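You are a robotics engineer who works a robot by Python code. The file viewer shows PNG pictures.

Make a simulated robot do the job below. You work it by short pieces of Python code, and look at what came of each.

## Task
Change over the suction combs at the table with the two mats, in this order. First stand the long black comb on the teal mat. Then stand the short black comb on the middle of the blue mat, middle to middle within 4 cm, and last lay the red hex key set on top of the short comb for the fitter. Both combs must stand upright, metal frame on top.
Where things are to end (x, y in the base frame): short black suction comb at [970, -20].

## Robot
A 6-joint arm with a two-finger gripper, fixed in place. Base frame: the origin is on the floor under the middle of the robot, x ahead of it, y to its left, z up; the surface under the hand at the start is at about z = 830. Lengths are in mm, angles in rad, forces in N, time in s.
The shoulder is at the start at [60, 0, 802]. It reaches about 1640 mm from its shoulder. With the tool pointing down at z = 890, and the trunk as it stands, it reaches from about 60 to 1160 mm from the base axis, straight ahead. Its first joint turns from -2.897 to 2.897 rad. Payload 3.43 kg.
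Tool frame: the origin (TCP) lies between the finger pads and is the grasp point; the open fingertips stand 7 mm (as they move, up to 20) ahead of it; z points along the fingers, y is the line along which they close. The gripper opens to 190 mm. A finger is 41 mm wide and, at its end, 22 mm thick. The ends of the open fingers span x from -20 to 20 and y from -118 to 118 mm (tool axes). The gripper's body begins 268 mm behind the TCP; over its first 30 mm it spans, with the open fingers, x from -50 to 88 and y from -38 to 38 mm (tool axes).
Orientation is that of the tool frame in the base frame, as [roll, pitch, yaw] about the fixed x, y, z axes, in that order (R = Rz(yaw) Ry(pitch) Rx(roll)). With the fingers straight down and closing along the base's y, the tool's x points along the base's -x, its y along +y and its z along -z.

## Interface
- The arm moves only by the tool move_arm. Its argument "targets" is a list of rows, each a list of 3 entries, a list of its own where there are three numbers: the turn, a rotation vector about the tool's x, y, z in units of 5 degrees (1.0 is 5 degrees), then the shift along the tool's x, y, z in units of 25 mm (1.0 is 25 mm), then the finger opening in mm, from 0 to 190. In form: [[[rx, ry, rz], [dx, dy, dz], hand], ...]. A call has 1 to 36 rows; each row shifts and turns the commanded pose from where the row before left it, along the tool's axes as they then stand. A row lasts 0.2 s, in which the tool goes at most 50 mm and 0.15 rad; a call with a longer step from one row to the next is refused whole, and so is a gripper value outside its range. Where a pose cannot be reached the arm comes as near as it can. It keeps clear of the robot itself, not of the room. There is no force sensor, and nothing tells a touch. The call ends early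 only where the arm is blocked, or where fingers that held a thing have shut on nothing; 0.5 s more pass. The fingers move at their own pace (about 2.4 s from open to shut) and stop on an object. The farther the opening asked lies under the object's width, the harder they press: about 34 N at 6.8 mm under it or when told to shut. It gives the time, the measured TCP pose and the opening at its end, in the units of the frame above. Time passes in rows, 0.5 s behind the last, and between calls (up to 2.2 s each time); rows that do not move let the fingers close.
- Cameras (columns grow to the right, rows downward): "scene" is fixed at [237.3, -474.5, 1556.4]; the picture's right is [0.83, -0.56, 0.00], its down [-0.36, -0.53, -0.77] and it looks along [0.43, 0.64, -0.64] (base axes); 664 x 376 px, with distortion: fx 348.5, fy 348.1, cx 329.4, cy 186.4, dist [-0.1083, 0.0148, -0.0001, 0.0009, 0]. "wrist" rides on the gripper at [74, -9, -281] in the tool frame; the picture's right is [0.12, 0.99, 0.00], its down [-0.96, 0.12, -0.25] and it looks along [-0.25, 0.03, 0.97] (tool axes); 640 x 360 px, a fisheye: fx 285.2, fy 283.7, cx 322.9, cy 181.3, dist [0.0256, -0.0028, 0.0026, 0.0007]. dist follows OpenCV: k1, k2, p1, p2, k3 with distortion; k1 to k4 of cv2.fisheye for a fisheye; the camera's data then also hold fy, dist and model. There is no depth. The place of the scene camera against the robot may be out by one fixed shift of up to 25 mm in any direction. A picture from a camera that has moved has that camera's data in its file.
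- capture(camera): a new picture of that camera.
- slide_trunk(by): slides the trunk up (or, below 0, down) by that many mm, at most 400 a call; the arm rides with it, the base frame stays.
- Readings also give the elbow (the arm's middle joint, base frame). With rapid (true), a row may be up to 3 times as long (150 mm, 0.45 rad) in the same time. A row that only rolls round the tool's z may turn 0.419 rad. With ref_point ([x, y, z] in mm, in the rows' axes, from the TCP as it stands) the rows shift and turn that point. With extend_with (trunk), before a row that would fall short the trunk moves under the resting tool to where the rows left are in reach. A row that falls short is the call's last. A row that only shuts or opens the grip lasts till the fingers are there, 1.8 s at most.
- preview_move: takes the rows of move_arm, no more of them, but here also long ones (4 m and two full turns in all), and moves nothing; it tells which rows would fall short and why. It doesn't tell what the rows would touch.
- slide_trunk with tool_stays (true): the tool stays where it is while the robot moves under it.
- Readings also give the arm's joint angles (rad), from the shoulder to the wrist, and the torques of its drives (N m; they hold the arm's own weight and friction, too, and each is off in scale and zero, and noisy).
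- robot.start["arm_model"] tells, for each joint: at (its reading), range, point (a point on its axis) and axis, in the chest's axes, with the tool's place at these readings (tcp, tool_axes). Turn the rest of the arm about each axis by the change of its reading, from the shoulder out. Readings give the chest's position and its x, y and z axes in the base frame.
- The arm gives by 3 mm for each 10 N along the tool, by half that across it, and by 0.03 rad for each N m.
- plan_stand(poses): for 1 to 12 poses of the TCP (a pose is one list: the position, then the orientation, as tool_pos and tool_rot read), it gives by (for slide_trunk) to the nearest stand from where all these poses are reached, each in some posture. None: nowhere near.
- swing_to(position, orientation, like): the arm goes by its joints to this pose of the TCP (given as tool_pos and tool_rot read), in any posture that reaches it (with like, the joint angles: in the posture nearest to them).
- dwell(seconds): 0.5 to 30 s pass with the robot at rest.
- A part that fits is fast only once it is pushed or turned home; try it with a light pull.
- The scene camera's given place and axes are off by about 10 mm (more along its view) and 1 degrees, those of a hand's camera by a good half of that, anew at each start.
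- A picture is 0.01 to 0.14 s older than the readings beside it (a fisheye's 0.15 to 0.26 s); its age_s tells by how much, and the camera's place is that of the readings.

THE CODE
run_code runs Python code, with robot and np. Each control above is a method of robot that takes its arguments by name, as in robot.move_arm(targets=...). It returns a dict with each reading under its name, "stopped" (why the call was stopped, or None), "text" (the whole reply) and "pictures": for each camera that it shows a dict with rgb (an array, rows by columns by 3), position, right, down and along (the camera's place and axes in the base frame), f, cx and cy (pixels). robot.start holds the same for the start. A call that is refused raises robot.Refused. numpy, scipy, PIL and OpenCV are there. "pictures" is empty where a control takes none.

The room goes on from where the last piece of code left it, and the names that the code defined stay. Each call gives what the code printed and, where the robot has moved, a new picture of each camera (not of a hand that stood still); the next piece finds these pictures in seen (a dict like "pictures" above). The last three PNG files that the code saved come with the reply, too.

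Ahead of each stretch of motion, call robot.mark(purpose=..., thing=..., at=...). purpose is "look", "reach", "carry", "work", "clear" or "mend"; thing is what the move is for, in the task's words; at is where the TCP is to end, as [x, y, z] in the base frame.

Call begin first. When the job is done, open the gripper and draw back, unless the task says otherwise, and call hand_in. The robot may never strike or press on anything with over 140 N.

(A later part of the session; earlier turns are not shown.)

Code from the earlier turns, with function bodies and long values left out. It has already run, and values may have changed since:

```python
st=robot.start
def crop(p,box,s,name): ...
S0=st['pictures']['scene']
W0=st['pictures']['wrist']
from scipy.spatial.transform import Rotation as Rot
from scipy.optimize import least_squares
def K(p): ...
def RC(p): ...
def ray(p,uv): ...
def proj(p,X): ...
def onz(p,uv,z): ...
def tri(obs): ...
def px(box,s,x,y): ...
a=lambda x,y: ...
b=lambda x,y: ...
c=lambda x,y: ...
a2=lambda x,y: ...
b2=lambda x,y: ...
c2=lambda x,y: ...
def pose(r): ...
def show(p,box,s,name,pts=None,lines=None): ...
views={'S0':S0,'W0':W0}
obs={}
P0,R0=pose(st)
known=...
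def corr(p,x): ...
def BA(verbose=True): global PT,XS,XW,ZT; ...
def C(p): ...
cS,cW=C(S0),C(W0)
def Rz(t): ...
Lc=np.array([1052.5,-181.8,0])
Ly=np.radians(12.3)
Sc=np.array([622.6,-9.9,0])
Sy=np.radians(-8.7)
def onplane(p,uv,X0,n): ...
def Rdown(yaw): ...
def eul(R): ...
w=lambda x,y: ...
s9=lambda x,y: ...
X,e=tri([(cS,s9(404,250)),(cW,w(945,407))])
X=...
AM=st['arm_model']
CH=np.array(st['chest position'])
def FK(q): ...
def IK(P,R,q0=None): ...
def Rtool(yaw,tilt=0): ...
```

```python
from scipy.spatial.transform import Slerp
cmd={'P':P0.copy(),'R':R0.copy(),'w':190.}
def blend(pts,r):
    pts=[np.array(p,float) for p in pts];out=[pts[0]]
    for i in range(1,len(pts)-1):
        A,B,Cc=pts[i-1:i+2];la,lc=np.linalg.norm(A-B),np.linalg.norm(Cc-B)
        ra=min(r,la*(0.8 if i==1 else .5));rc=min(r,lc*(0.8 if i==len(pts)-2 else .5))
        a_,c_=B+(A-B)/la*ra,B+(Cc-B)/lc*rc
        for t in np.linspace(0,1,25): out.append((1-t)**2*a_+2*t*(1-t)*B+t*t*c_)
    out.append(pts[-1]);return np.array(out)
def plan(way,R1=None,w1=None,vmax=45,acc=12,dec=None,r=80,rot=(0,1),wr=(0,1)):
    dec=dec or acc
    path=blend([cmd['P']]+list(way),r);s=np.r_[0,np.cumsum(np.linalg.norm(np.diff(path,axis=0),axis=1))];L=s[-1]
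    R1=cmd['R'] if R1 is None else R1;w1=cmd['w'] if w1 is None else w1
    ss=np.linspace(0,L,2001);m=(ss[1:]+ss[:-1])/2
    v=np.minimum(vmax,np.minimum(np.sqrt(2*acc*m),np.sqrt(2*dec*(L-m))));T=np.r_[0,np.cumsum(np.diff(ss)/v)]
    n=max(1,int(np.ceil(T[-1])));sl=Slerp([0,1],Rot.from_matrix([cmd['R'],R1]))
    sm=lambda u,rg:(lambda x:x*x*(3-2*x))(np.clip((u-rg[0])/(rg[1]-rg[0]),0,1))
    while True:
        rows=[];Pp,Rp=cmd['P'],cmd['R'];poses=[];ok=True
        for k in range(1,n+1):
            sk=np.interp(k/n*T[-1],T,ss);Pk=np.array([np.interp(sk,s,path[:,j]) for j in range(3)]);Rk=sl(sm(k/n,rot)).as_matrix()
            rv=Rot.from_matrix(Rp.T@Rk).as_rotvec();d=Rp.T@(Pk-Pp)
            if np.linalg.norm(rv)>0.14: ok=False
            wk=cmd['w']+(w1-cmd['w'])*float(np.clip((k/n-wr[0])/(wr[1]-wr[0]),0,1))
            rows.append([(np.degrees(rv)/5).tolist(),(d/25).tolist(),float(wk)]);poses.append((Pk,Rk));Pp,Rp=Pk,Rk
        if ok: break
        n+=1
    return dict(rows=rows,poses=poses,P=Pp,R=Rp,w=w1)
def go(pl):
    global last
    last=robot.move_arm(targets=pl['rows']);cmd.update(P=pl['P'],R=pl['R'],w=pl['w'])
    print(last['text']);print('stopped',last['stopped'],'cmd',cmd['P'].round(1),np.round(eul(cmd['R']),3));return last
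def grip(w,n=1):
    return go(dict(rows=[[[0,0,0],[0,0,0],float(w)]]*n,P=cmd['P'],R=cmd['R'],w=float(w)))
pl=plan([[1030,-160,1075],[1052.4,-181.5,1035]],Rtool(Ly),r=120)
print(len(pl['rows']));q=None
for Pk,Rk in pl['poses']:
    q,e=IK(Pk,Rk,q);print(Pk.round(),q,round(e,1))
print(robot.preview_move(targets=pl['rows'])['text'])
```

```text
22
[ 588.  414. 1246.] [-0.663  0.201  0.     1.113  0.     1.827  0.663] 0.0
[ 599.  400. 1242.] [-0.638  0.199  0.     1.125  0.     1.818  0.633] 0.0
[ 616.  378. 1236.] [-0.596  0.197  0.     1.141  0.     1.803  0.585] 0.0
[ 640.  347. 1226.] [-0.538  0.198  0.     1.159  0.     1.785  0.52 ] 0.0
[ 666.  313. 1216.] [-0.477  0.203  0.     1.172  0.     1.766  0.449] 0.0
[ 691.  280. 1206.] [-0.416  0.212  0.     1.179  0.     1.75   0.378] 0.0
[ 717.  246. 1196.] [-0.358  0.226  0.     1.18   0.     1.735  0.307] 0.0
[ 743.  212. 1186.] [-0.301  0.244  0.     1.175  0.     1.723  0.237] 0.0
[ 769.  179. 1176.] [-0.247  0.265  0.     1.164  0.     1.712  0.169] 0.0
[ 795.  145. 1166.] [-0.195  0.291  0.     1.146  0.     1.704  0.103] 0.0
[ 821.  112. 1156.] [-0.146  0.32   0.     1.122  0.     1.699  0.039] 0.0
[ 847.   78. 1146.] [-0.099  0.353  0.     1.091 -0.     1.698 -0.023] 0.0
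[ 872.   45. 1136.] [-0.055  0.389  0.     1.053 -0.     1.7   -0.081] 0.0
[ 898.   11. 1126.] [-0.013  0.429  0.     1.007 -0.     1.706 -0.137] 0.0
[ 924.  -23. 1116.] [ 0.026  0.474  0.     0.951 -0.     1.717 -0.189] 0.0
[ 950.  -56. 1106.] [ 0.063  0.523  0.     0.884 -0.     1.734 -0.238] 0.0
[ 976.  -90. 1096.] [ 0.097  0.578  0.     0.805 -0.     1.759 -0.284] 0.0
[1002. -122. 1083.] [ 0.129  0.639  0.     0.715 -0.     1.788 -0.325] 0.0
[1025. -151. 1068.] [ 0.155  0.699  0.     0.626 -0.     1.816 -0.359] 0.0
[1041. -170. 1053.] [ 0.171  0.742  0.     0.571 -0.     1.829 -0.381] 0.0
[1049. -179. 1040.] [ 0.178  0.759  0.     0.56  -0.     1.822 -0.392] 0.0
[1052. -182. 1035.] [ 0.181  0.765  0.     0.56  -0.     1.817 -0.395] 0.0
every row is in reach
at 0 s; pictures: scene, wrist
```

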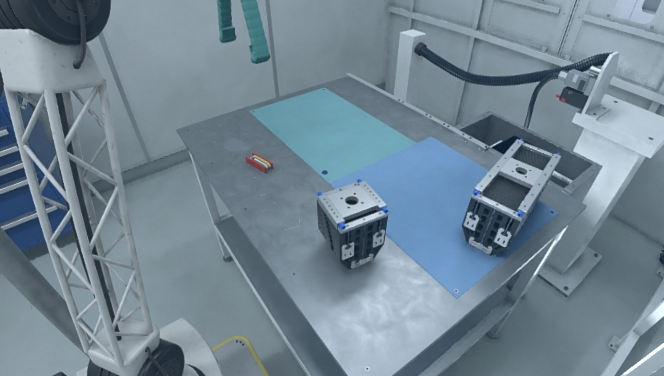

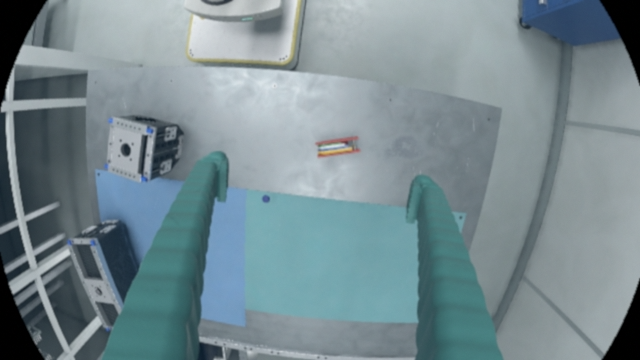

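```python
robot.mark(purpose='reach',thing='long black comb',at=[1052,-182,950])
r1=go(pl)
```

```text
time_s: 5.0
tool_pos: [1055.2, -180.1, 1034.7]
tool_rot: [3.141, 0.002, -2.923]
width: 189.8
joint angles: [0.18, 0.766, 0.0, 0.557, 0.0, 1.817, -0.398]
joint torques: [-0.5, -73.68, 3.64, -20.93, 0.13, 0.15, -0.4]
elbow: [575.4, -95.8, 1280.2]
joints allow a turn about the tool's z of: [3.316, -2.618]
trunk travel left (down, up): [-177.0, 63.0]
chest position: [-0.7, 0.0, 801.4]
chest axes: [[1.0, 0.0, -0.0001], [0.0, 1.0, 0.0], [0.0001, 0.0, 1.0]]
stopped None cmd [1052.4 -181.5 1035. ] [-3.142  0.    -2.927]
at 5 s; pictures: scene, wrist
```

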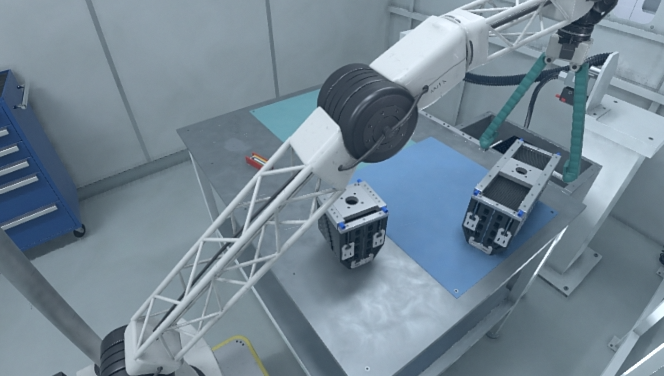

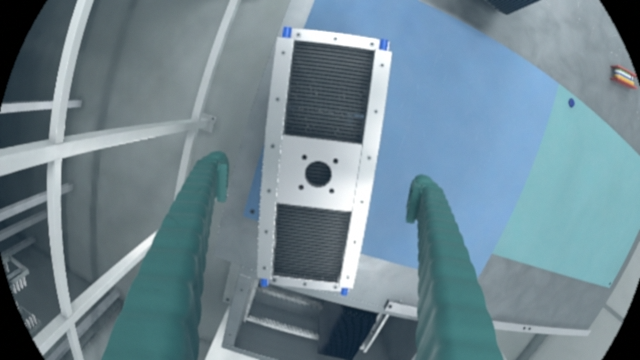

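```python
S1,W1=seen['scene'],seen['wrist'];views['W1']=W1;views['S1']=S1
crop(W1,(240,15,420,165),6,'a.png');crop(W1,(230,150,410,300),6,'b.png');crop(W1,(470,50,640,310),4,'c.png')
for n in ['l_hole','l_b1','l_b2','l_b3','dot','tb1','tb2','tealfar','h1','h3']: print(n,proj(C(W1),PT[n]))
```

```text
l_hole [[316.398 172.269]]
l_b1 [[380.552  44.87 ]]
l_b2 [[285.624  32.713]]
l_b3 [[263.583 279.811]]
dot [[568.438 102.083]]
tb1 [[555.89   83.559]]
tb2 [[489.776 252.167]]
tealfar [[607.138 286.644]]
h1 [[634.088  75.665]]
h3 [[614.438  77.631]]
at 5 s; pictures: a.png, b.png, c.png
```

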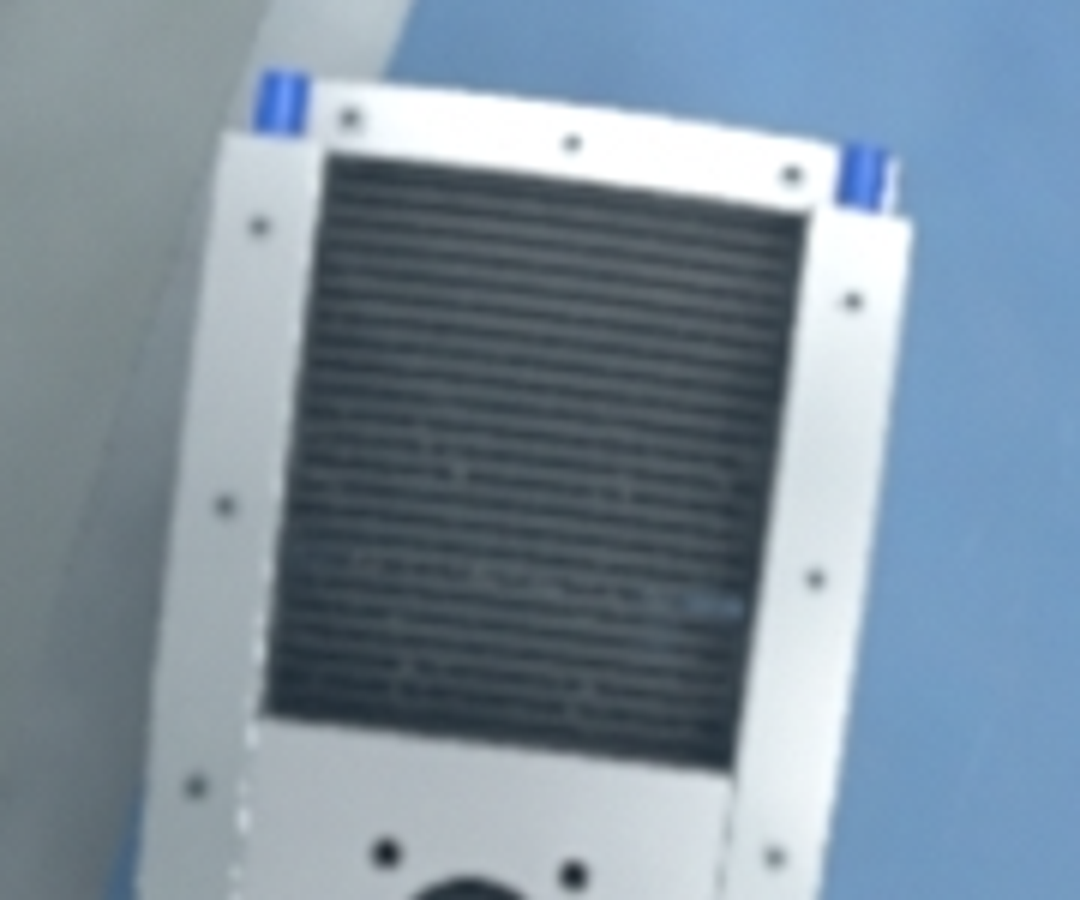

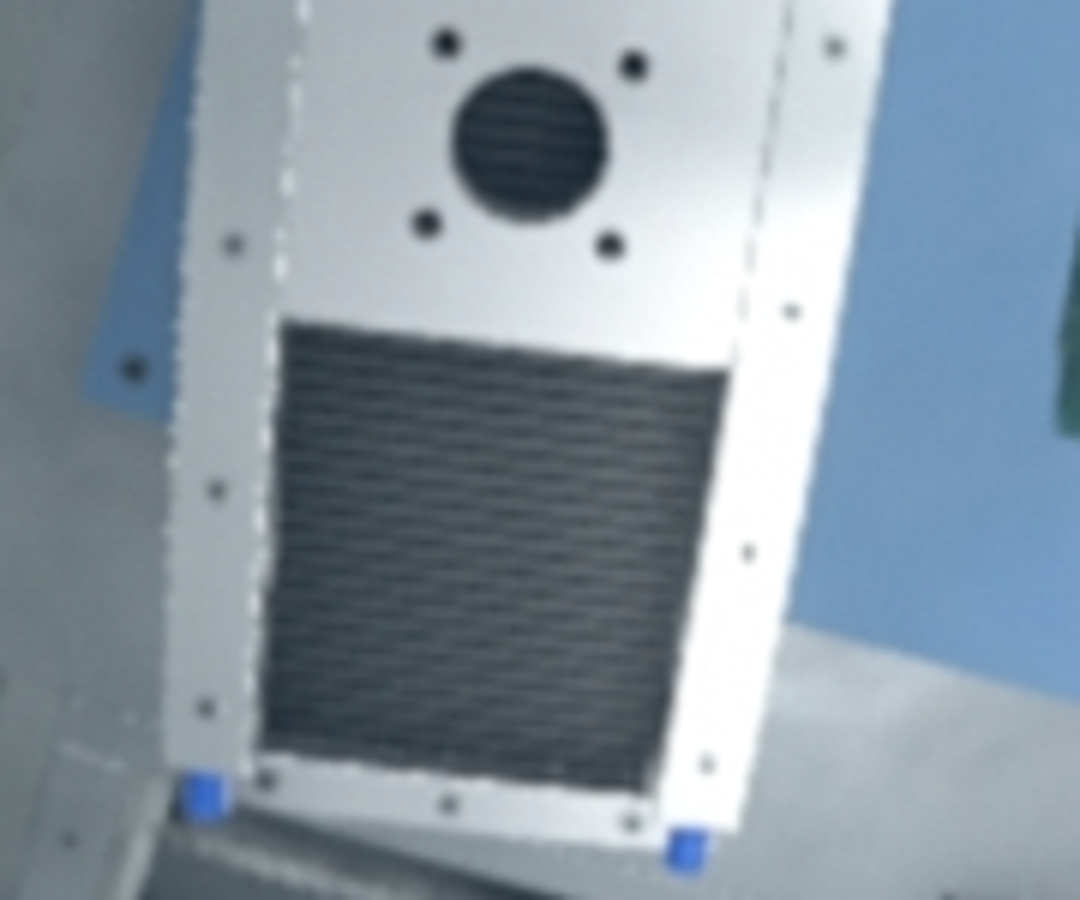

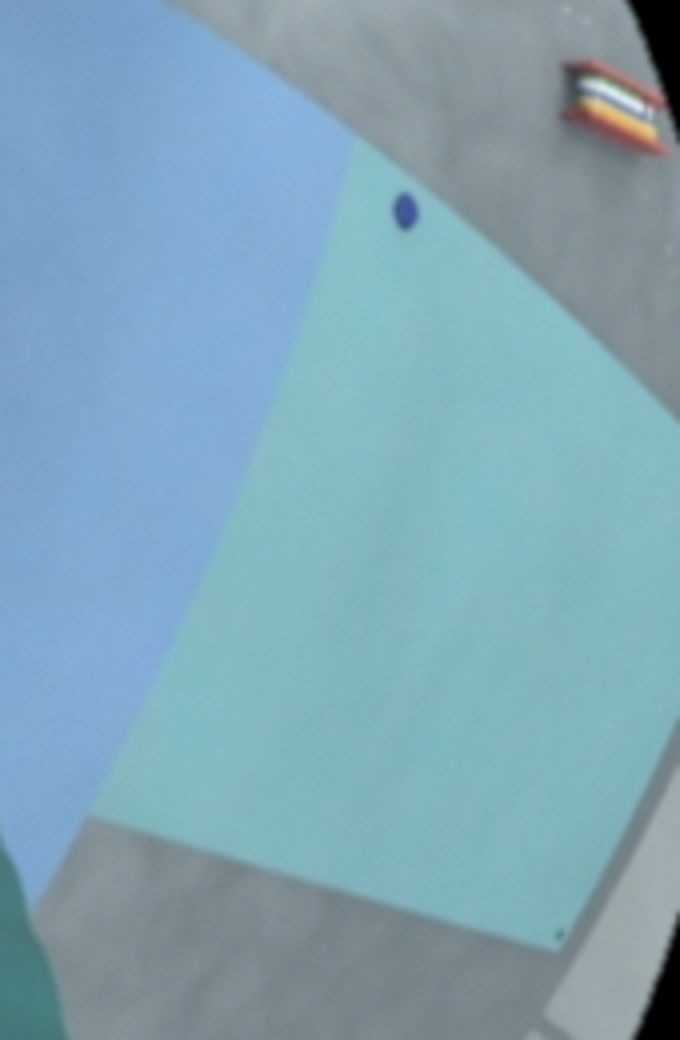

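```python
a3=lambda x,y:px((240,15),6,x,y); b3=lambda x,y:px((230,150),6,x,y); c3=lambda x,y:px((470,50),4,x,y)
for n,uv in {'l_hole':b3(529,144),'l_b1':a3(862,176),'l_b2':a3(283,102),'l_b3':b3(204,797),'dot':c3(405,211),'tb1':c3(359,135),'tb2':c3(89,814),'tealfar':c3(558,952),'bluefar2':b3(78,400)}.items(): obs[n].append(('W1',uv))
obs['l_b4']=[('S0',b(535,102)),('W1',b3(686,850))]
obs['r1']=[('S0',b(255,427)),('W1',a3(853,300))];obs['r2']=[('S0',b(559,568)),('W1',a3(259,226))]
obs['r3']=[('S0',b(779,226)),('W1',b3(206,707))];obs['r4']=[('S0',b(514,122)),('W1',b3(707,764))]
BA()
m=(PT['r1']+PT['r2']+PT['r3']+PT['r4'])/4;d=PT['r3']+PT['r4']-PT['r1']-PT['r2'];print(m,np.degrees(np.arctan2(d[1],d[0])))
P1,R1=pose(r1);print(R1.T@(m-P1), np.degrees(r1['tool_rot'][2]+np.pi))
for uv in [a3(222,131),a3(912,221),b3(738,832),b3(163,768)]: print(R1.T@(onz(C(W1),uv,m[2])-P1))
```

```text
XS [ 7.781  2.002 14.676 -0.009  0.003  0.019] XW [ 6.932  1.583 -1.179  0.001 -0.003 -0.002] ZT 832.3735934369275 cost 13.672806617647911
s_hole [ 625.    -9.2 1000.6] [0.0, 0.0]
s_b1 [578.5  56.5 998. ] [0.0, 0.0]
s_b2 [686.1  39.7 998. ] [0.1, 0.0]
s_b3 [668.5 -73.9 998.3] [0.1, 0.1]
s_b4 [561.6 -57.8 998.2] [0.3, 0.4]
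l_hole [1052.3 -180.4 1002.3] [0.1, 0.1, 0.0]
l_b1 [ 887.6 -160.9  997.7] [0.1, 0.1, 0.0]
l_b2 [ 910.8 -266.7  997.7] [0.2, 0.2, 0.0]
l_b3 [1218.8 -199.9  999.8] [0.1, 0.2, 0.1]
dot [751.1 292.6 832.5] [0.6, 0.2, 0.2]
matscrew [ 747.5 -263.2  832.5] [0.1, 0.2]
matc [ 733.  -278.5  832.4] [0.1, 0.1]
tcorner [421.7 892.4 832.1] [0.5, 0.3]
th1 [460.4 854.8 832.2] [0.3, 0.2]
th2 [461.7 572.1 832.3] [0.4, 0.3]
th3 [461.8 288.5 832.1] [0.3, 0.2]
tealscrew [744.5 831.2 832.4] [0.1, 0.0]
tealc [728.9 845.7 832.3] [0.2, 0.1]
tb1 [732.2 239.9 833.1] [0.8, 0.4, 0.3]
tb2 [1130.3  242.4  832.7] [0.2, 0.3, 0.1]
bluefar [1209.2  240.1  832.5] [0.2, 0.1]
h1 [563.9 502.4 854.9] [0.4, 0.3]
h2 [594.4 511.3 854.5] [0.0, 0.0]
h3 [621.6 413.  855.6] [0.1, 0.1]
h4 [590.9 404.9 853.7] [0.4, 0.3]
bluefar2 [1213.4 -276.9  831.9] [0.7, 0.3]
tealfar [1128.3  848.5  832.5] [0.1, 0.1]
l_b4 [1193.9  -94.4 1001.4] [0.0, 0.0]
r1 [ 912.2 -155.3 1002.6] [0.1, 0.1]
r2 [ 935.8 -261.7 1002.6] [0.0, 0.0]
r3 [1193.3 -205.5 1002.5] [0.0, 0.0]
r4 [1169.7  -99.  1002.7] [0.1, 0.0]
[array([-1.3,  0.3]), array([-0.1,  0.3]), array([-1.1,  1.1]), array([2.3, 1.7])]
[1052.736 -180.39  1002.591] 12.329108057204644
[ 2.533  0.232 32.104] 12.524436483260367
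[152.062 -62.956  31.768]
[151.303  64.448  31.845]
[-146.915   64.066   32.441]
[-147.056  -63.877   32.365]
at 5 s; pictures: none, as the robot has not moved
```

```python
def off(r): return np.array(r['tool_pos'])-cmd['P']
o=off(r1)
robot.mark(purpose='reach',thing='long black comb',at=[1053,-180,953])
pl=plan([np.array([1052.7,-180.4,953])-o],w1=168,vmax=25,acc=8)
pl['rows']+= [[[0,0,0],[0,0,0],168.],[[0,0,0],[0,0,0],0.]];pl['w']=0.
r2=go(pl)
```

```text
time_s: 8.3
tool_pos: [1051.6, -182.2, 953.9]
tool_rot: [3.139, -0.001, -2.925]
width: 135.1
joint angles: [0.183, 0.712, 0.0, 0.831, 0.003, 1.6, -0.4]
joint torques: [-4.94, -74.93, 2.78, -20.4, 2.02, 1.7, -0.17]
elbow: [550.0, -92.6, 1306.1]
joints allow a turn about the tool's z of: [3.316, -2.618]
trunk travel left (down, up): [-177.0, 63.0]
chest position: [-0.6, -0.1, 801.4]
chest axes: [[1.0, -0.0002, -0.0003], [0.0002, 1.0, 0.0002], [0.0003, -0.0002, 1.0]]
stopped None cmd [1049.9 -181.8  953.3] [-3.142  0.    -2.927]
at 8 s; pictures: scene, wrist
```

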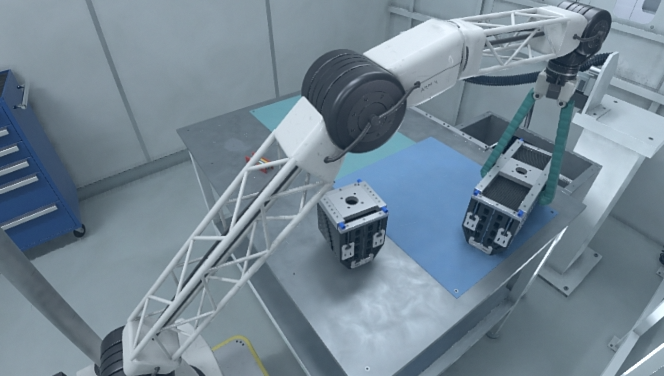

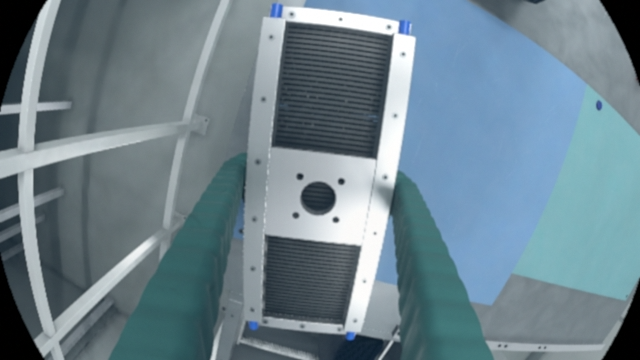

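```python
W2=seen['wrist'];S2=seen['scene']
robot.mark(purpose='carry',thing='long black comb',at=[930,530,953])
r3=go(plan([cmd['P']+[-6,3,55]],vmax=18,acc=5))
crop(r3['pictures']['scene'],(445,95,595,265),6,'a.png')
```

```text
time_s: 10.4
tool_pos: [1045.9, -178.3, 1007.4]
tool_rot: [3.142, -0.003, -2.924]
width: 135.1
joint angles: [0.178, 0.717, 0.0, 0.71, 0.0, 1.714, -0.394]
joint torques: [0.62, -117.77, 2.73, -44.72, 0.19, -0.34, -0.36]
elbow: [553.3, -89.4, 1301.7]
joints allow a turn about the tool's z of: [3.316, -2.618]
trunk travel left (down, up): [-177.0, 63.0]
chest position: [1.1, -0.0, 802.3]
chest axes: [[1.0, -0.0001, -0.0016], [0.0001, 1.0, 0.0003], [0.0016, -0.0003, 1.0]]
stopped None cmd [1043.9 -178.8 1008.3] [-3.142  0.    -2.927]
Traceback (most recent call last):
  File "code13", line 5, in <module>
    crop(r3['pictures']['scene'],(445,95,595,265),6,'a.png')
         ~~~~~~~~~~~~~~^^^^^^^^^
KeyError: 'scene'
at 10 s; pictures: scene, wrist
```

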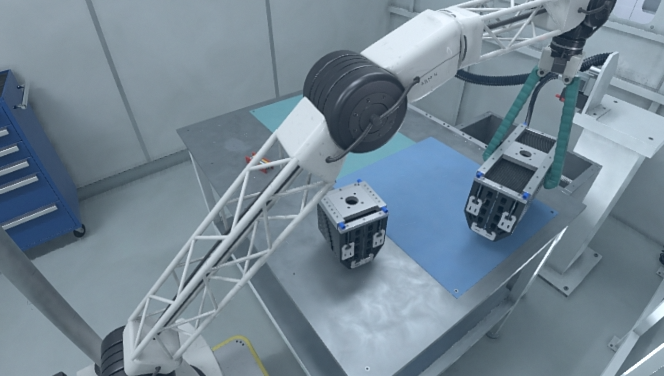

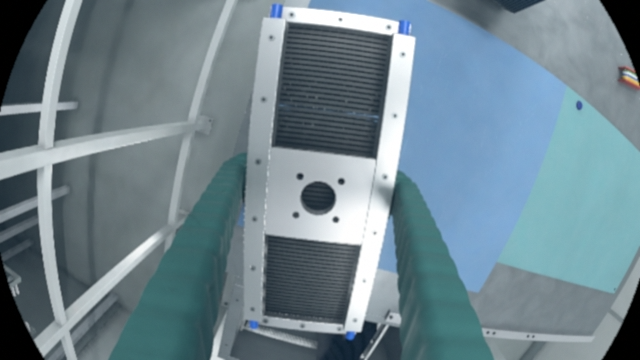

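```python
pl=plan([[929,530,1012],[929,530,972]],Rtool(0),vmax=38,acc=6,dec=4,r=60,rot=(0,0.8))
print(len(pl['rows']),robot.preview_move(targets=pl['rows'])['text'])
r4=go(pl)
```

```text
28 every row is in reach
time_s: 17.2
tool_pos: [928.6, 529.8, 973.9]
tool_rot: [3.141, -0.003, -3.138]
width: 134.9
joint angles: [-0.546, 0.737, 0.0, 0.74, 0.003, 1.665, 0.543]
joint torques: [-0.58, -121.0, 2.76, -46.37, 0.62, -0.26, -0.26]
elbow: [496.8, 266.7, 1293.7]
joints allow a turn about the tool's z of: [2.443, -3.491]
trunk travel left (down, up): [-177.0, 63.0]
chest position: [1.4, 0.5, 801.4]
chest axes: [[1.0, 0.0, -0.0015], [0.0, 1.0, -0.0012], [0.0015, 0.0012, 1.0]]
stopped None cmd [929. 530. 972.] [3.142 0.    3.142]
at 17 s; pictures: scene, wrist
```

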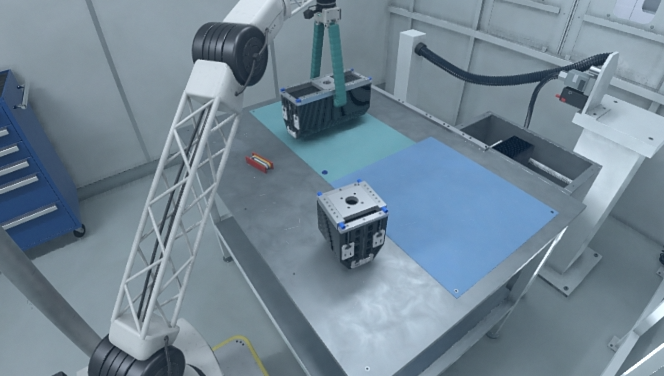

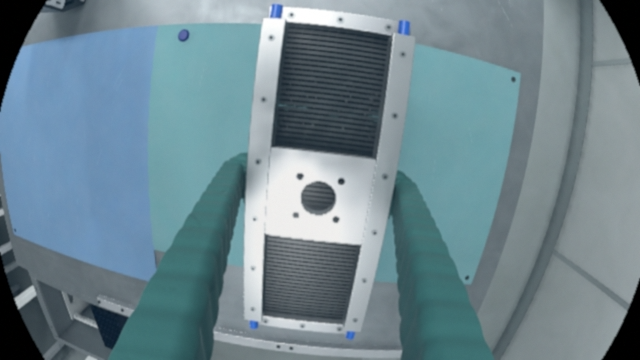

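```python
W4,S4=seen['wrist'],seen['scene']
r5=go(plan([[929,530,950]],vmax=8,acc=4,dec=2))
```

```text
time_s: 18.9
tool_pos: [929.1, 529.1, 955.1]
tool_rot: [-3.136, 0.0, -3.134]
width: 134.9
joint angles: [-0.548, 0.728, 0.0, 0.794, -0.003, 1.62, 0.543]
joint torques: [-1.01, -116.21, 3.21, -45.81, 1.88, -0.4, 0.14]
elbow: [493.7, 263.6, 1297.7]
joints allow a turn about the tool's z of: [2.443, -3.491]
trunk travel left (down, up): [-177.0, 63.0]
chest position: [1.3, 0.5, 801.4]
chest axes: [[1.0, 0.0, -0.0014], [0.0, 1.0, -0.0013], [0.0014, 0.0013, 1.0]]
stopped None cmd [929. 530. 950.] [3.142 0.    3.142]
at 19 s; pictures: scene, wrist
```

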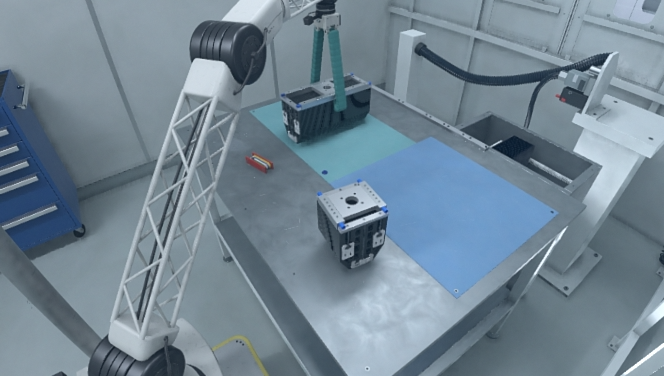

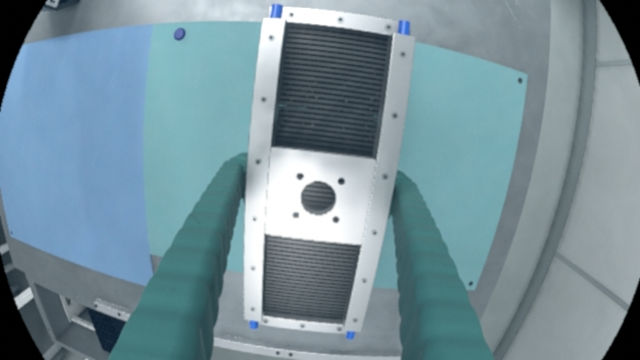

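```python
r6=go(plan([[929,530,945]],vmax=4,acc=3,dec=2))
```

```text
time_s: 19.7
tool_pos: [928.6, 529.5, 954.9]
tool_rot: [-3.142, 0.0, -3.137]
width: 134.9
joint angles: [-0.548, 0.728, 0.0, 0.798, 0.0, 1.616, 0.543]
joint torques: [2.11, -99.41, 3.09, -39.04, 1.26, -0.23, -0.35]
elbow: [491.4, 263.7, 1299.2]
joints allow a turn about the tool's z of: [2.443, -3.491]
trunk travel left (down, up): [-177.0, 63.0]
chest position: [1.0, 0.2, 801.5]
chest axes: [[1.0, 0.0, -0.0009], [0.0, 1.0, -0.0008], [0.0009, 0.0008, 1.0]]
stopped None cmd [929. 530. 945.] [3.142 0.    3.142]
at 20 s; pictures: scene, wrist
```

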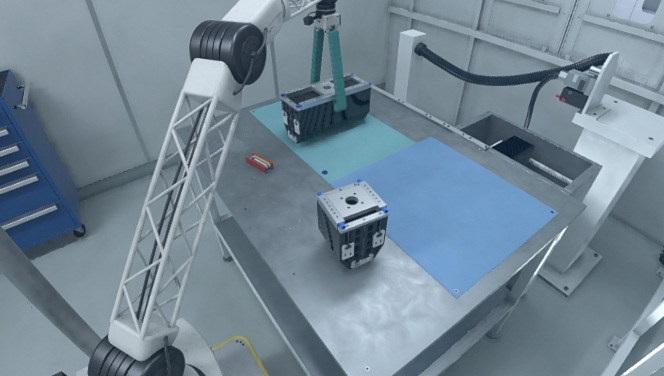

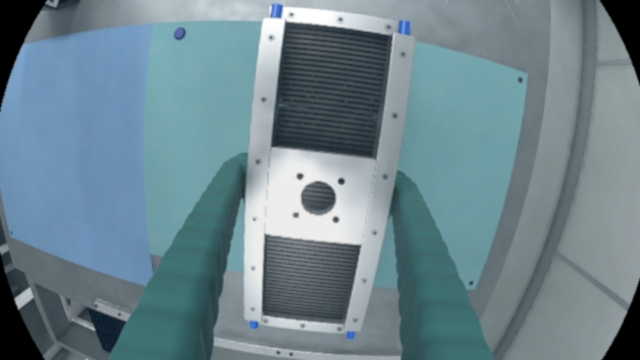

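```python
Sc=(PT['s_b1']+PT['s_b2']+PT['s_b3']+PT['s_b4'])/4;d=PT['s_b2']+PT['s_b3']-PT['s_b1']-PT['s_b4'];Sy=np.arctan2(d[1],d[0]);print(Sc,np.degrees(Sy))
robot.mark(purpose='clear',thing='long black comb',at=[929,530,1030])
cmd['w']=180.
pl=plan([[929,530,1030]],vmax=30,acc=10,dec=30)
pl['rows']=[[[0,0,0],[0,0,0],180.]]+pl['rows']
r7=go(pl)
if r7['stopped'] is None and r7['width']>170:
    robot.mark(purpose='reach',thing='short black comb',at=[624,-9,953])
    pl=plan([[920,514,1075],[630,2,1075],[624,-9,1036]],Rtool(Sy+np.pi/2),vmax=46,acc=18,dec=10,r=70,rot=(0.1,0.9))
    print(len(pl['rows']),robot.preview_move(targets=pl['rows'])['text'])
    r8=go(pl)
```

```text
[623.663  -8.892 998.112] -8.722000470084248
time_s: 23.0
tool_pos: [930.0, 530.5, 1031.2]
tool_rot: [-3.142, 0.0, -3.137]
width: 179.9
joint angles: [-0.548, 0.791, 0.0, 0.515, 0.0, 1.836, 0.545]
joint torques: [0.07, -75.67, 2.7, -21.97, 0.29, 0.01, -0.31]
elbow: [519.3, 280.0, 1268.7]
joints allow a turn about the tool's z of: [2.443, -3.491]
trunk travel left (down, up): [-177.0, 63.0]
chest position: [0.7, 0.9, 801.4]
chest axes: [[1.0, 0.0, -0.0001], [0.0, 1.0, -0.0003], [0.0001, 0.0003, 1.0]]
stopped None cmd [ 929.  530. 1030.] [3.142 0.    3.142]
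19 every row is in reach
time_s: 27.3
tool_pos: [623.4, -9.6, 1036.6]
tool_rot: [-3.141, 0.001, -1.722]
width: 179.9
joint angles: [0.017, 0.009, 0.0, 1.766, 0.002, 1.365, -1.436]
joint torques: [-0.02, -21.87, 3.26, -23.01, 0.13, 0.11, -0.3]
elbow: [113.3, 0.4, 1509.9]
joints allow a turn about the tool's z of: [4.363, -1.571]
trunk travel left (down, up): [-177.0, 63.0]
chest position: [0.7, 0.7, 801.4]
chest axes: [[1.0, 0.0, -0.0001], [0.0, 1.0, 0.0], [0.0001, 0.0, 1.0]]
stopped None cmd [ 624.   -9. 1036.] [ 3.142  0.    -1.723]
at 27 s; pictures: scene, wrist
```

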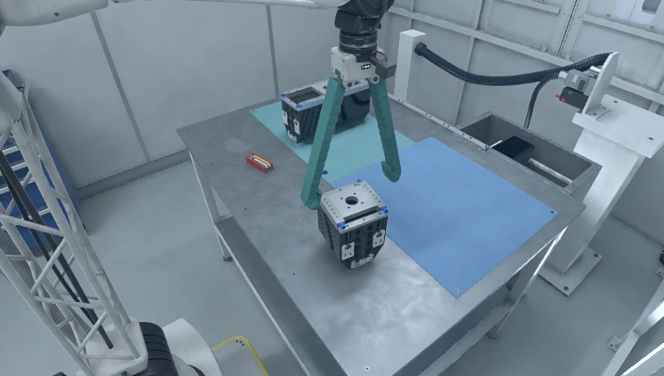

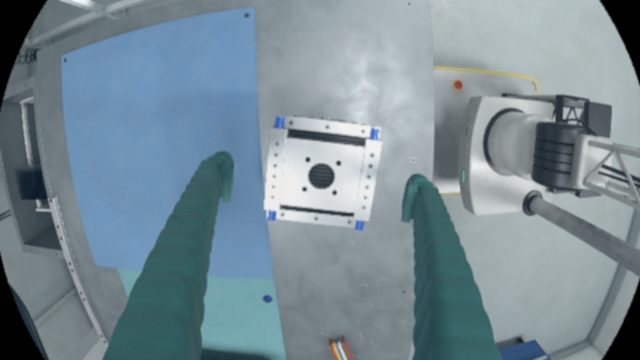

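```python
W8,S8=seen['wrist'],seen['scene'];views['W8']=W8
crop(W8,(255,105,395,245),7,'a.png')
for n in ['s_hole','s_b1','s_b2','s_b3','s_b4','dot','matscrew','matc','bluefar2','bluefar','tb1','tb2','th3']: print(n,proj(C(W8),PT[n]))
crop(W8,(40,0,300,320),3,'b.png')
```

```text
s_hole [[318.067 175.78 ]]
s_b1 [[358.039 226.367]]
s_b2 [[269.313 215.823]]
s_b3 [[277.428 120.62 ]]
s_b4 [[372.896 132.09 ]]
dot [[265.223 297.904]]
matscrew [[244.711  14.212]]
matc [[252.807   5.334]]
bluefar2 [[59.521 54.685]]
bluefar [[ 94.037 263.612]]
tb1 [[271.128 277.957]]
tb2 [[115.747 267.511]]
th3 [[401.736 292.089]]
at 27 s; pictures: a.png, b.png
```

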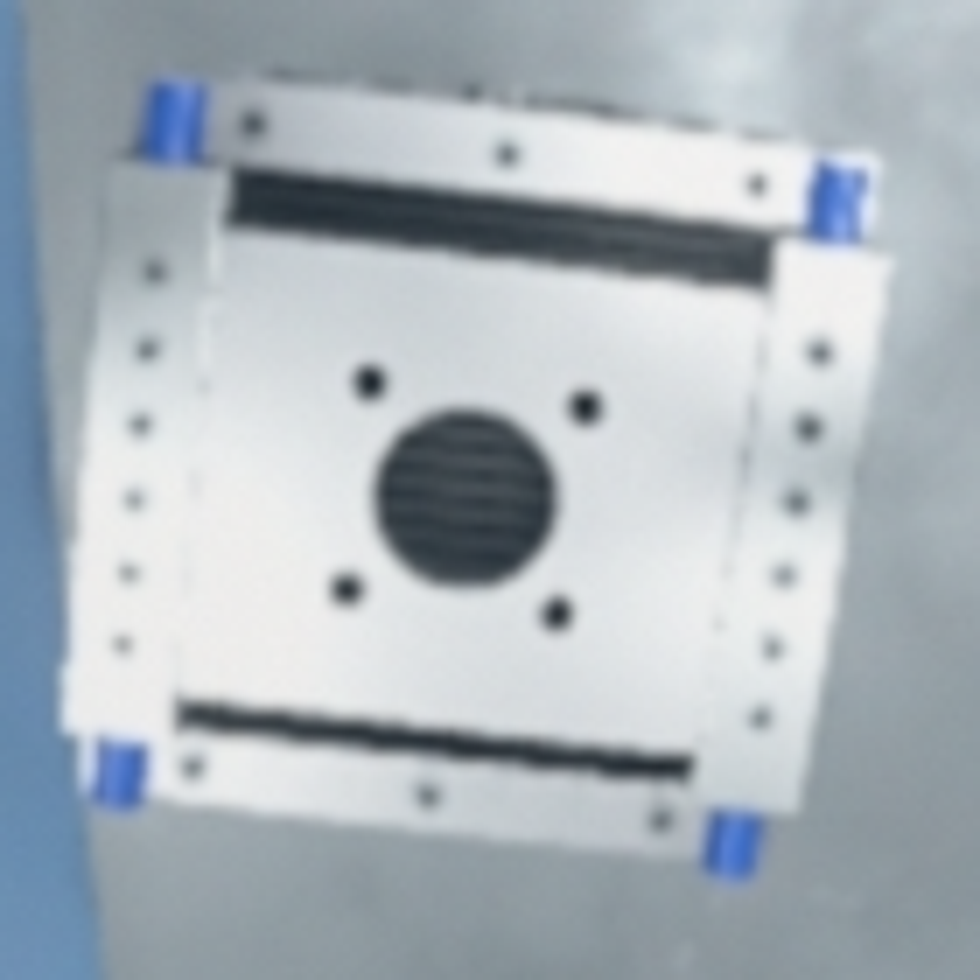

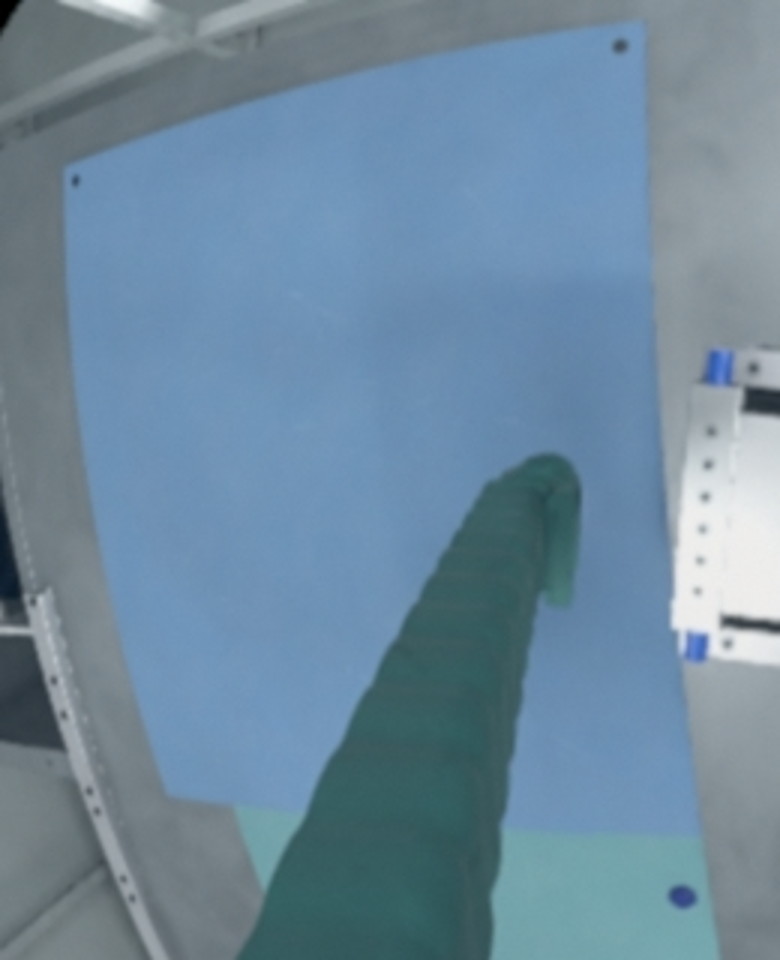

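```python
a4=lambda x,y:px((255,105),7,x,y); b4=lambda x,y:px((40,0),3,x,y)
for n,uv in {'s_hole':a4(465,498),'s_b1':a4(733,845),'s_b2':a4(120,774),'s_b3':a4(175,122),'s_b4':a4(837,202),'dot':b4(682,896),'matscrew':b4(620,46),'matc':b4(645,20),'bluefar2':b4(63,167),'bluefar':b4(167,796),'tb1':b4(700,837),'tb2':b4(233,805)}.items(): obs[n].append(('W8',uv))
BA()
P8,R8=pose(r8)
Sc=(PT['s_b1']+PT['s_b2']+PT['s_b3']+PT['s_b4'])/4;d=PT['s_b2']+PT['s_b3']-PT['s_b1']-PT['s_b4'];Sy=np.arctan2(d[1],d[0]);print(Sc,np.degrees(Sy),R8.T@(Sc-P8))
print('mat mid',(PT['matc']+PT['bluefar']+PT['tb1']+PT['bluefar2'])/4)
# centre of the held long comb, in the tool frame, as a check of the grip's centre line
P4,R4=pose(r4);print(R4.T@(onz(C(W4),(317.8,197.8),P4[2]+48)-P4))
print(R8.T@(onz(C(W8),a4(465,498),1001.5)-P8))
```

```text
XS [ 7.951  3.703 12.444 -0.009  0.002  0.019] XW [ 6.515  0.37  -2.925  0.003 -0.003 -0.002] ZT 832.6513308622292 cost 19.555541173976124
s_hole [ 622.3  -11.2 1001.1] [0.2, 0.3, 0.2]
s_b1 [576.9  54.1 997.2] [0.6, 0.2, 0.3]
s_b2 [683.9  37.5 997.7] [0.4, 0.3, 0.3]
s_b3 [666.7 -74.7 998.6] [0.3, 0.3, 0.2]
s_b4 [560.2 -58.6 998.1] [0.5, 0.5, 0.3]
l_hole [1050.7 -181.5 1002.4] [0.1, 0.1, 0.0]
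l_b1 [ 885.5 -162.   998.3] [0.2, 0.2, 0.1]
l_b2 [ 908.8 -268.1  998.2] [0.1, 0.2, 0.0]
l_b3 [1217.6 -200.9  999.8] [0.2, 0.2, 0.1]
dot [748.5 291.7 832.9] [0.6, 0.1, 0.1, 0.2]
matscrew [ 745.6 -264.5  832.8] [0.1, 0.2, 0.1]
matc [ 730.9 -279.7  832.7] [0.1, 0.2, 0.1]
tcorner [418.7 892.2 832.4] [0.5, 0.3]
th1 [457.5 854.6 832.5] [0.3, 0.2]
th2 [459.  571.5 832.5] [0.3, 0.2]
th3 [459.2 287.4 832.3] [0.3, 0.2]
tealscrew [741.8 830.9 832.7] [0.1, 0.0]
tealc [726.3 845.4 832.6] [0.2, 0.1]
tb1 [729.5 239.2 833.5] [1.0, 0.3, 0.4, 0.1]
tb2 [1128.   241.7  832.8] [0.2, 0.3, 0.1, 0.3]
bluefar [1206.7  240.3  832.9] [0.3, 0.3, 0.4]
h1 [561.4 501.7 854.9] [0.4, 0.3]
h2 [591.9 510.7 854.6] [0.0, 0.0]
h3 [619.2 412.3 855.7] [0.1, 0.1]
h4 [588.4 404.1 853.8] [0.5, 0.3]
bluefar2 [1211.8 -277.9  832.2] [0.8, 0.3, 0.1]
tealfar [1125.9  848.4  832.7] [0.1, 0.1]
l_b4 [1192.9  -95.  1001. ] [0.0, 0.0]
r1 [ 910.1 -156.4 1002.9] [0.3, 0.1]
r2 [ 933.8 -263.1 1002.9] [0.0, 0.0]
r3 [1192.2 -206.5 1002.3] [0.1, 0.0]
r4 [1168.6  -99.6 1002.3] [0.1, 0.0]
[array([-0.7,  0.1]), array([0.6, 0.2]), array([-0.1,  2.8]), array([2.1, 3.4])]
[621.927 -10.425 997.923] -8.678831137600305 [ 1.077  1.355 38.675]
mat mid [969.718 -19.538 832.824]
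[ -0.043   0.873 -48.   ]
[ 1.958  1.064 35.097]
at 27 s; pictures: none, as the robot has not moved
```

```python
robot.mark(purpose='reach',thing='short black comb',at=[622,-11,953])
pl=plan([np.array([622.4,-10.9,953.5])-off(r8)],w1=168,vmax=25,acc=8)
pl['rows']+= [[[0,0,0],[0,0,0],168.],[[0,0,0],[0,0,0],0.]];pl['w']=0.
r9=go(pl)
W9=robot.capture(camera='wrist')['pictures']['wrist'];crop(W9,(0,0,640,360),1,'a.png')
if r9['stopped'] is None and 130<r9['width']<140:
    robot.mark(purpose='carry',thing='short black comb',at=[970,-20,953])
    r10=go(plan([cmd['P']+[5,0,45]],vmax=18,acc=5))
```

```text
time_s: 30.8
tool_pos: [624.3, -11.9, 954.3]
tool_rot: [3.138, -0.004, -1.722]
width: 139.6
joint angles: [0.017, 0.031, 0.0, 1.906, -0.003, 1.208, -1.435]
joint torques: [-0.53, -22.23, 3.35, -23.78, 1.84, -1.12, -0.01]
elbow: [130.6, 0.0, 1509.5]
joints allow a turn about the tool's z of: [4.363, -1.571]
trunk travel left (down, up): [-177.0, 63.0]
chest position: [0.6, 0.8, 801.4]
chest axes: [[1.0, -0.0001, 0.0], [0.0001, 1.0, -0.0001], [0.0, 0.0001, 1.0]]
stopped None cmd [623.  -10.3 952.9] [ 3.142  0.    -1.723]
time_s: 32.3
tool_pos: [628.3, -10.5, 998.1]
tool_rot: [3.141, 0.002, -1.723]
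width: 139.6
joint angles: [0.019, 0.023, 0.0, 1.826, 0.002, 1.292, -1.44]
joint torques: [0.05, -34.32, 1.73, -32.64, 0.18, 0.19, -0.34]
elbow: [120.7, -3.0, 1506.5]
joints allow a turn about the tool's z of: [4.363, -1.571]
trunk travel left (down, up): [-177.0, 63.0]
chest position: [0.9, 0.7, 801.4]
chest axes: [[1.0, 0.0, -0.0005], [0.0, 1.0, 0.0], [0.0005, 0.0, 1.0]]
stopped None cmd [628.  -10.3 997.9] [ 3.142  0.    -1.723]
at 32 s; pictures: scene, wrist, a.png
```

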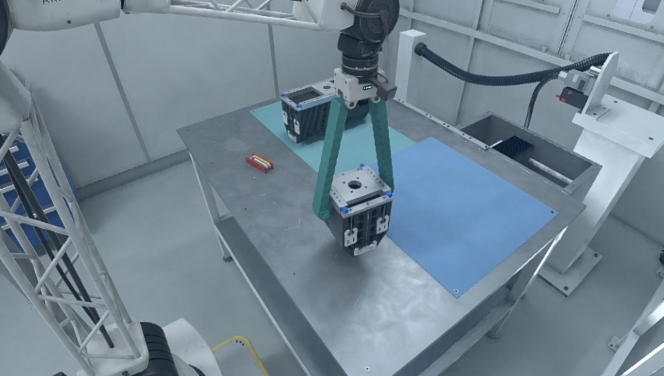

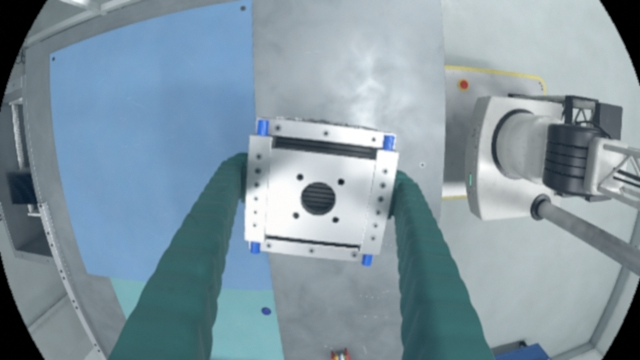

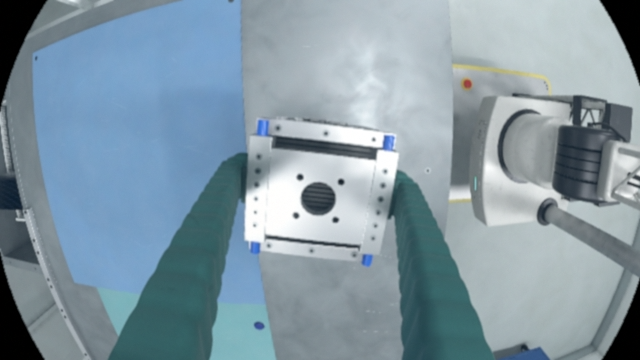

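```python
pl=plan([[970,-20,1003],[970,-20,949]],Rtool(np.pi/2),vmax=38,acc=7,dec=2.5,r=45,rot=(0,0.65))
print(len(pl['rows']),[round(p[0][2]) for p in pl['poses']],robot.preview_move(targets=pl['rows'])['text'])
r11=go(pl)
```

```text
21 [998, 998, 998, 999, 999, 1000, 1000, 1001, 1001, 1001, 1002, 1002, 1002, 999, 990, 979, 968, 960, 954, 950, 949] every row is in reach
time_s: 36.7
tool_pos: [973.1, -18.3, 955.2]
tool_rot: [3.141, -0.003, -1.567]
width: 139.6
joint angles: [0.021, 0.531, 0.0, 1.168, -0.002, 1.445, -1.595]
joint torques: [-2.14, -63.54, 3.23, -24.63, 1.18, 0.07, -0.56]
elbow: [461.0, -9.0, 1388.6]
joints allow a turn about the tool's z of: [4.538, -1.396]
trunk travel left (down, up): [-177.0, 63.0]
chest position: [0.8, 0.7, 801.7]
chest axes: [[1.0, 0.0, -0.0002], [0.0, 1.0, 0.0], [0.0002, 0.0, 1.0]]
stopped None cmd [970. -20. 949.] [ 3.142  0.    -1.571]
at 37 s; pictures: scene, wrist
```

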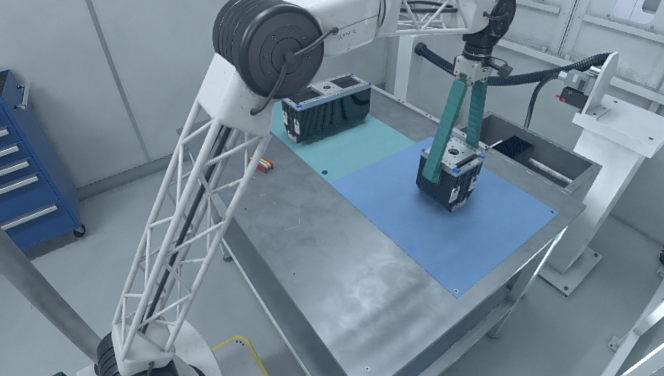

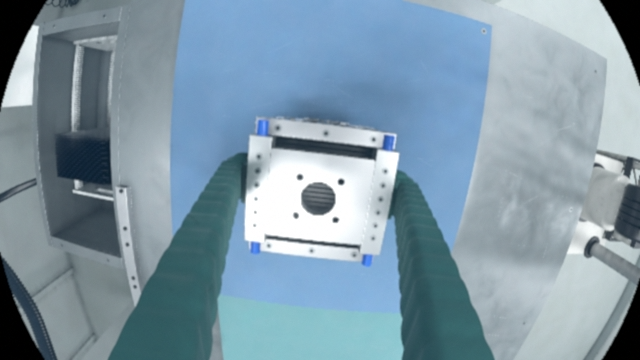

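```python
W11=seen['wrist']
Hc=sum(PT[k] for k in('h1','h2','h3','h4'))/4;d=PT['h1']+PT['h2']-PT['h3']-PT['h4'];Hy=np.arctan2(d[1],d[0]);print(Hc,np.degrees(Hy))
robot.mark(purpose='clear',thing='short black comb',at=[970,-20,1030])
cmd['w']=182.
pl=plan([[970.5,-19.5,1030]],vmax=30,acc=10,dec=30)
pl['rows']=[[[0,0,0],[0,0,0],182.]]+pl['rows']
r12=go(pl)
if r12['stopped'] is None and r12['width']>170:
    W12=robot.capture(camera='wrist')['pictures']['wrist'];crop(W12,(255,105,395,245),7,'a.png')
    robot.mark(purpose='reach',thing='red hex key set',at=[590,457,855])
    pl=plan([[945,12,1080],[Hc[0],Hc[1],1000],[Hc[0],Hc[1],912]],Rtool(Hy),w1=80,vmax=46,acc=18,dec=10,r=90,rot=(0.2,0.85),wr=(0.25,0.8))
    print(len(pl['rows']),robot.preview_move(targets=pl['rows'])['text'])
    r13=go(pl)
```

```text
[590.23  457.176 854.739] 105.50713807017624
time_s: 39.3
tool_pos: [971.6, -18.5, 1029.5]
tool_rot: [-3.139, -0.004, -1.568]
width: 182.6
joint angles: [0.019, 0.529, 0.0, 1.023, -0.003, 1.587, -1.593]
joint torques: [-0.03, -61.41, 2.4, -22.67, 0.4, 0.14, -0.56]
elbow: [455.9, -8.6, 1387.7]
joints allow a turn about the tool's z of: [4.538, -1.396]
trunk travel left (down, up): [-177.0, 63.0]
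chest position: [0.7, 0.8, 801.4]
chest axes: [[1.0, 0.0, -0.0002], [0.0, 1.0, 0.0], [0.0002, 0.0, 1.0]]
stopped None cmd [ 970.5  -19.5 1030. ] [-3.142  0.    -1.571]
19 every row is in reach
time_s: 43.4
tool_pos: [592.4, 458.7, 912.0]
tool_rot: [3.139, -0.002, -1.301]
width: 79.6
joint angles: [-0.71, 0.234, 0.0, 1.728, 0.0, 1.182, -1.129]
joint torques: [0.2, -39.56, 2.64, -22.17, 0.53, 0.03, -0.35]
elbow: [218.1, 135.8, 1478.5]
joints allow a turn about the tool's z of: [4.014, -1.745]
trunk travel left (down, up): [-177.0, 63.0]
chest position: [0.7, 0.9, 801.4]
chest axes: [[1.0, 0.0, -0.0001], [0.0, 1.0, -0.0002], [0.0001, 0.0002, 1.0]]
stopped None cmd [590.2 457.2 912. ] [ 3.142  0.    -1.3  ]
at 43 s; pictures: scene, wrist, a.png
```

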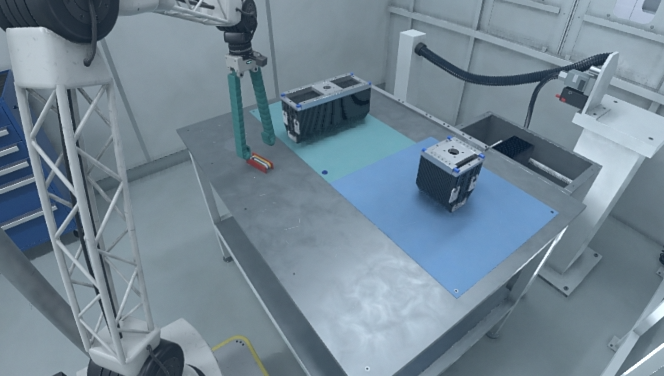

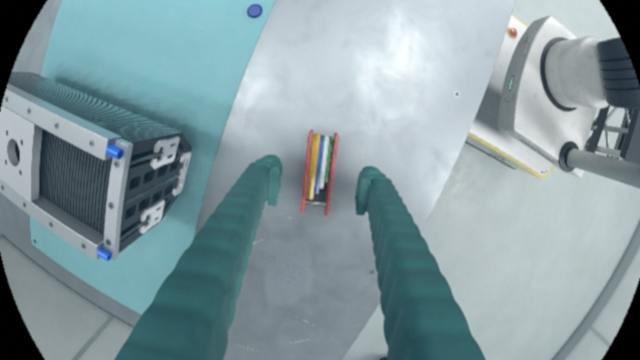

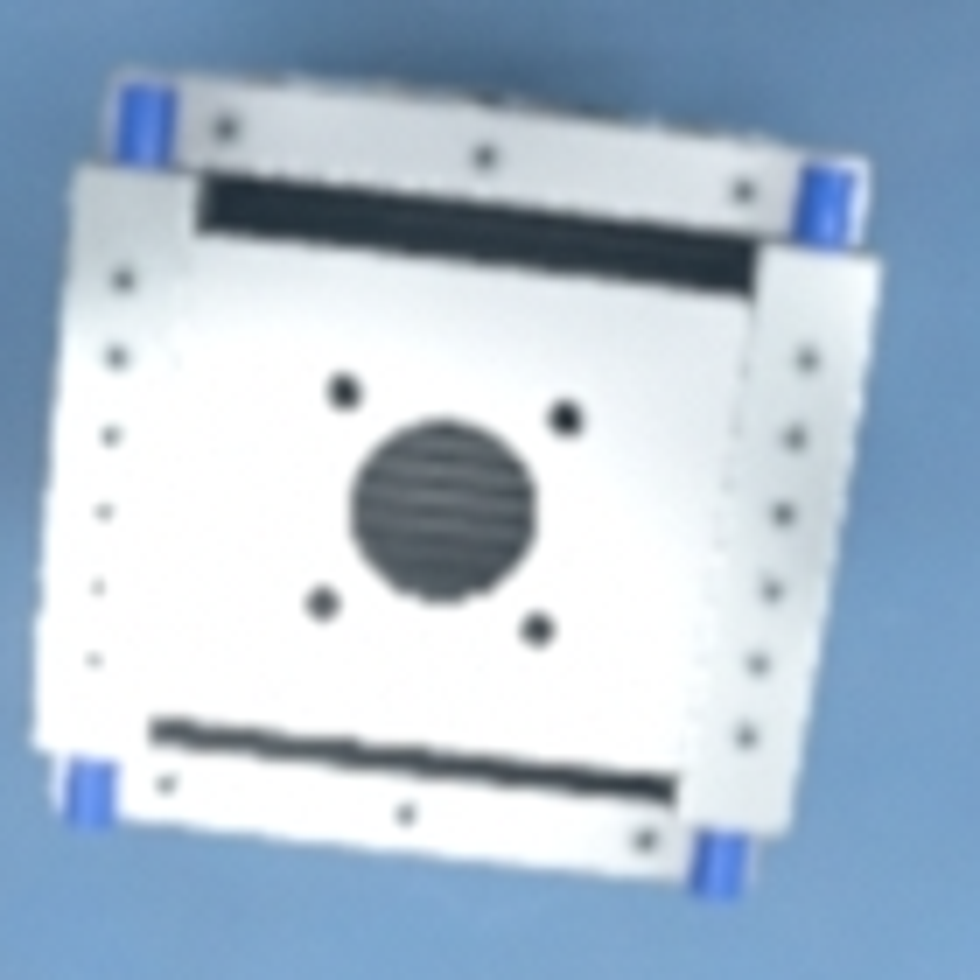

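```python
W13,S13=seen['wrist'],seen['scene'];views['W13']=W13
show(C(W13),(260,115,380,230),8,'a.png',[PT[k] for k in('h1','h2','h3','h4')])
crop(S13,(225,120,295,185),12,'b.png')
print('top',onz(C(W12),a4(443,510),1002.5),tri([(C(W12),a4(443,510)),(C(S13),(452.8,151.3))]))
B=[onz(C(W12),a4(*u),999) for u in [(146,125),(826,205),(720,864),(90,794)]];print(np.mean(B,0),B)
print(proj(C(W13),[PT['dot'],PT['th3'],PT['th2']]))
```

```text
top [ 970.02   -20.651 1002.5  ] (array([ 969.7,  -20. , 1002.7]), array([0.8, 0.8]))
[969.856 -19.888 999.   ] [array([1024.035,  -76.197,  999.   ]), array([915.968, -76.918, 999.   ]), array([915.561,  36.278, 999.   ]), array([1023.86 ,   37.286,  999.   ])]
[[255.516   9.385]
 [458.296  92.486]
 [372.582 270.87 ]]
at 43 s; pictures: a.png, b.png
```

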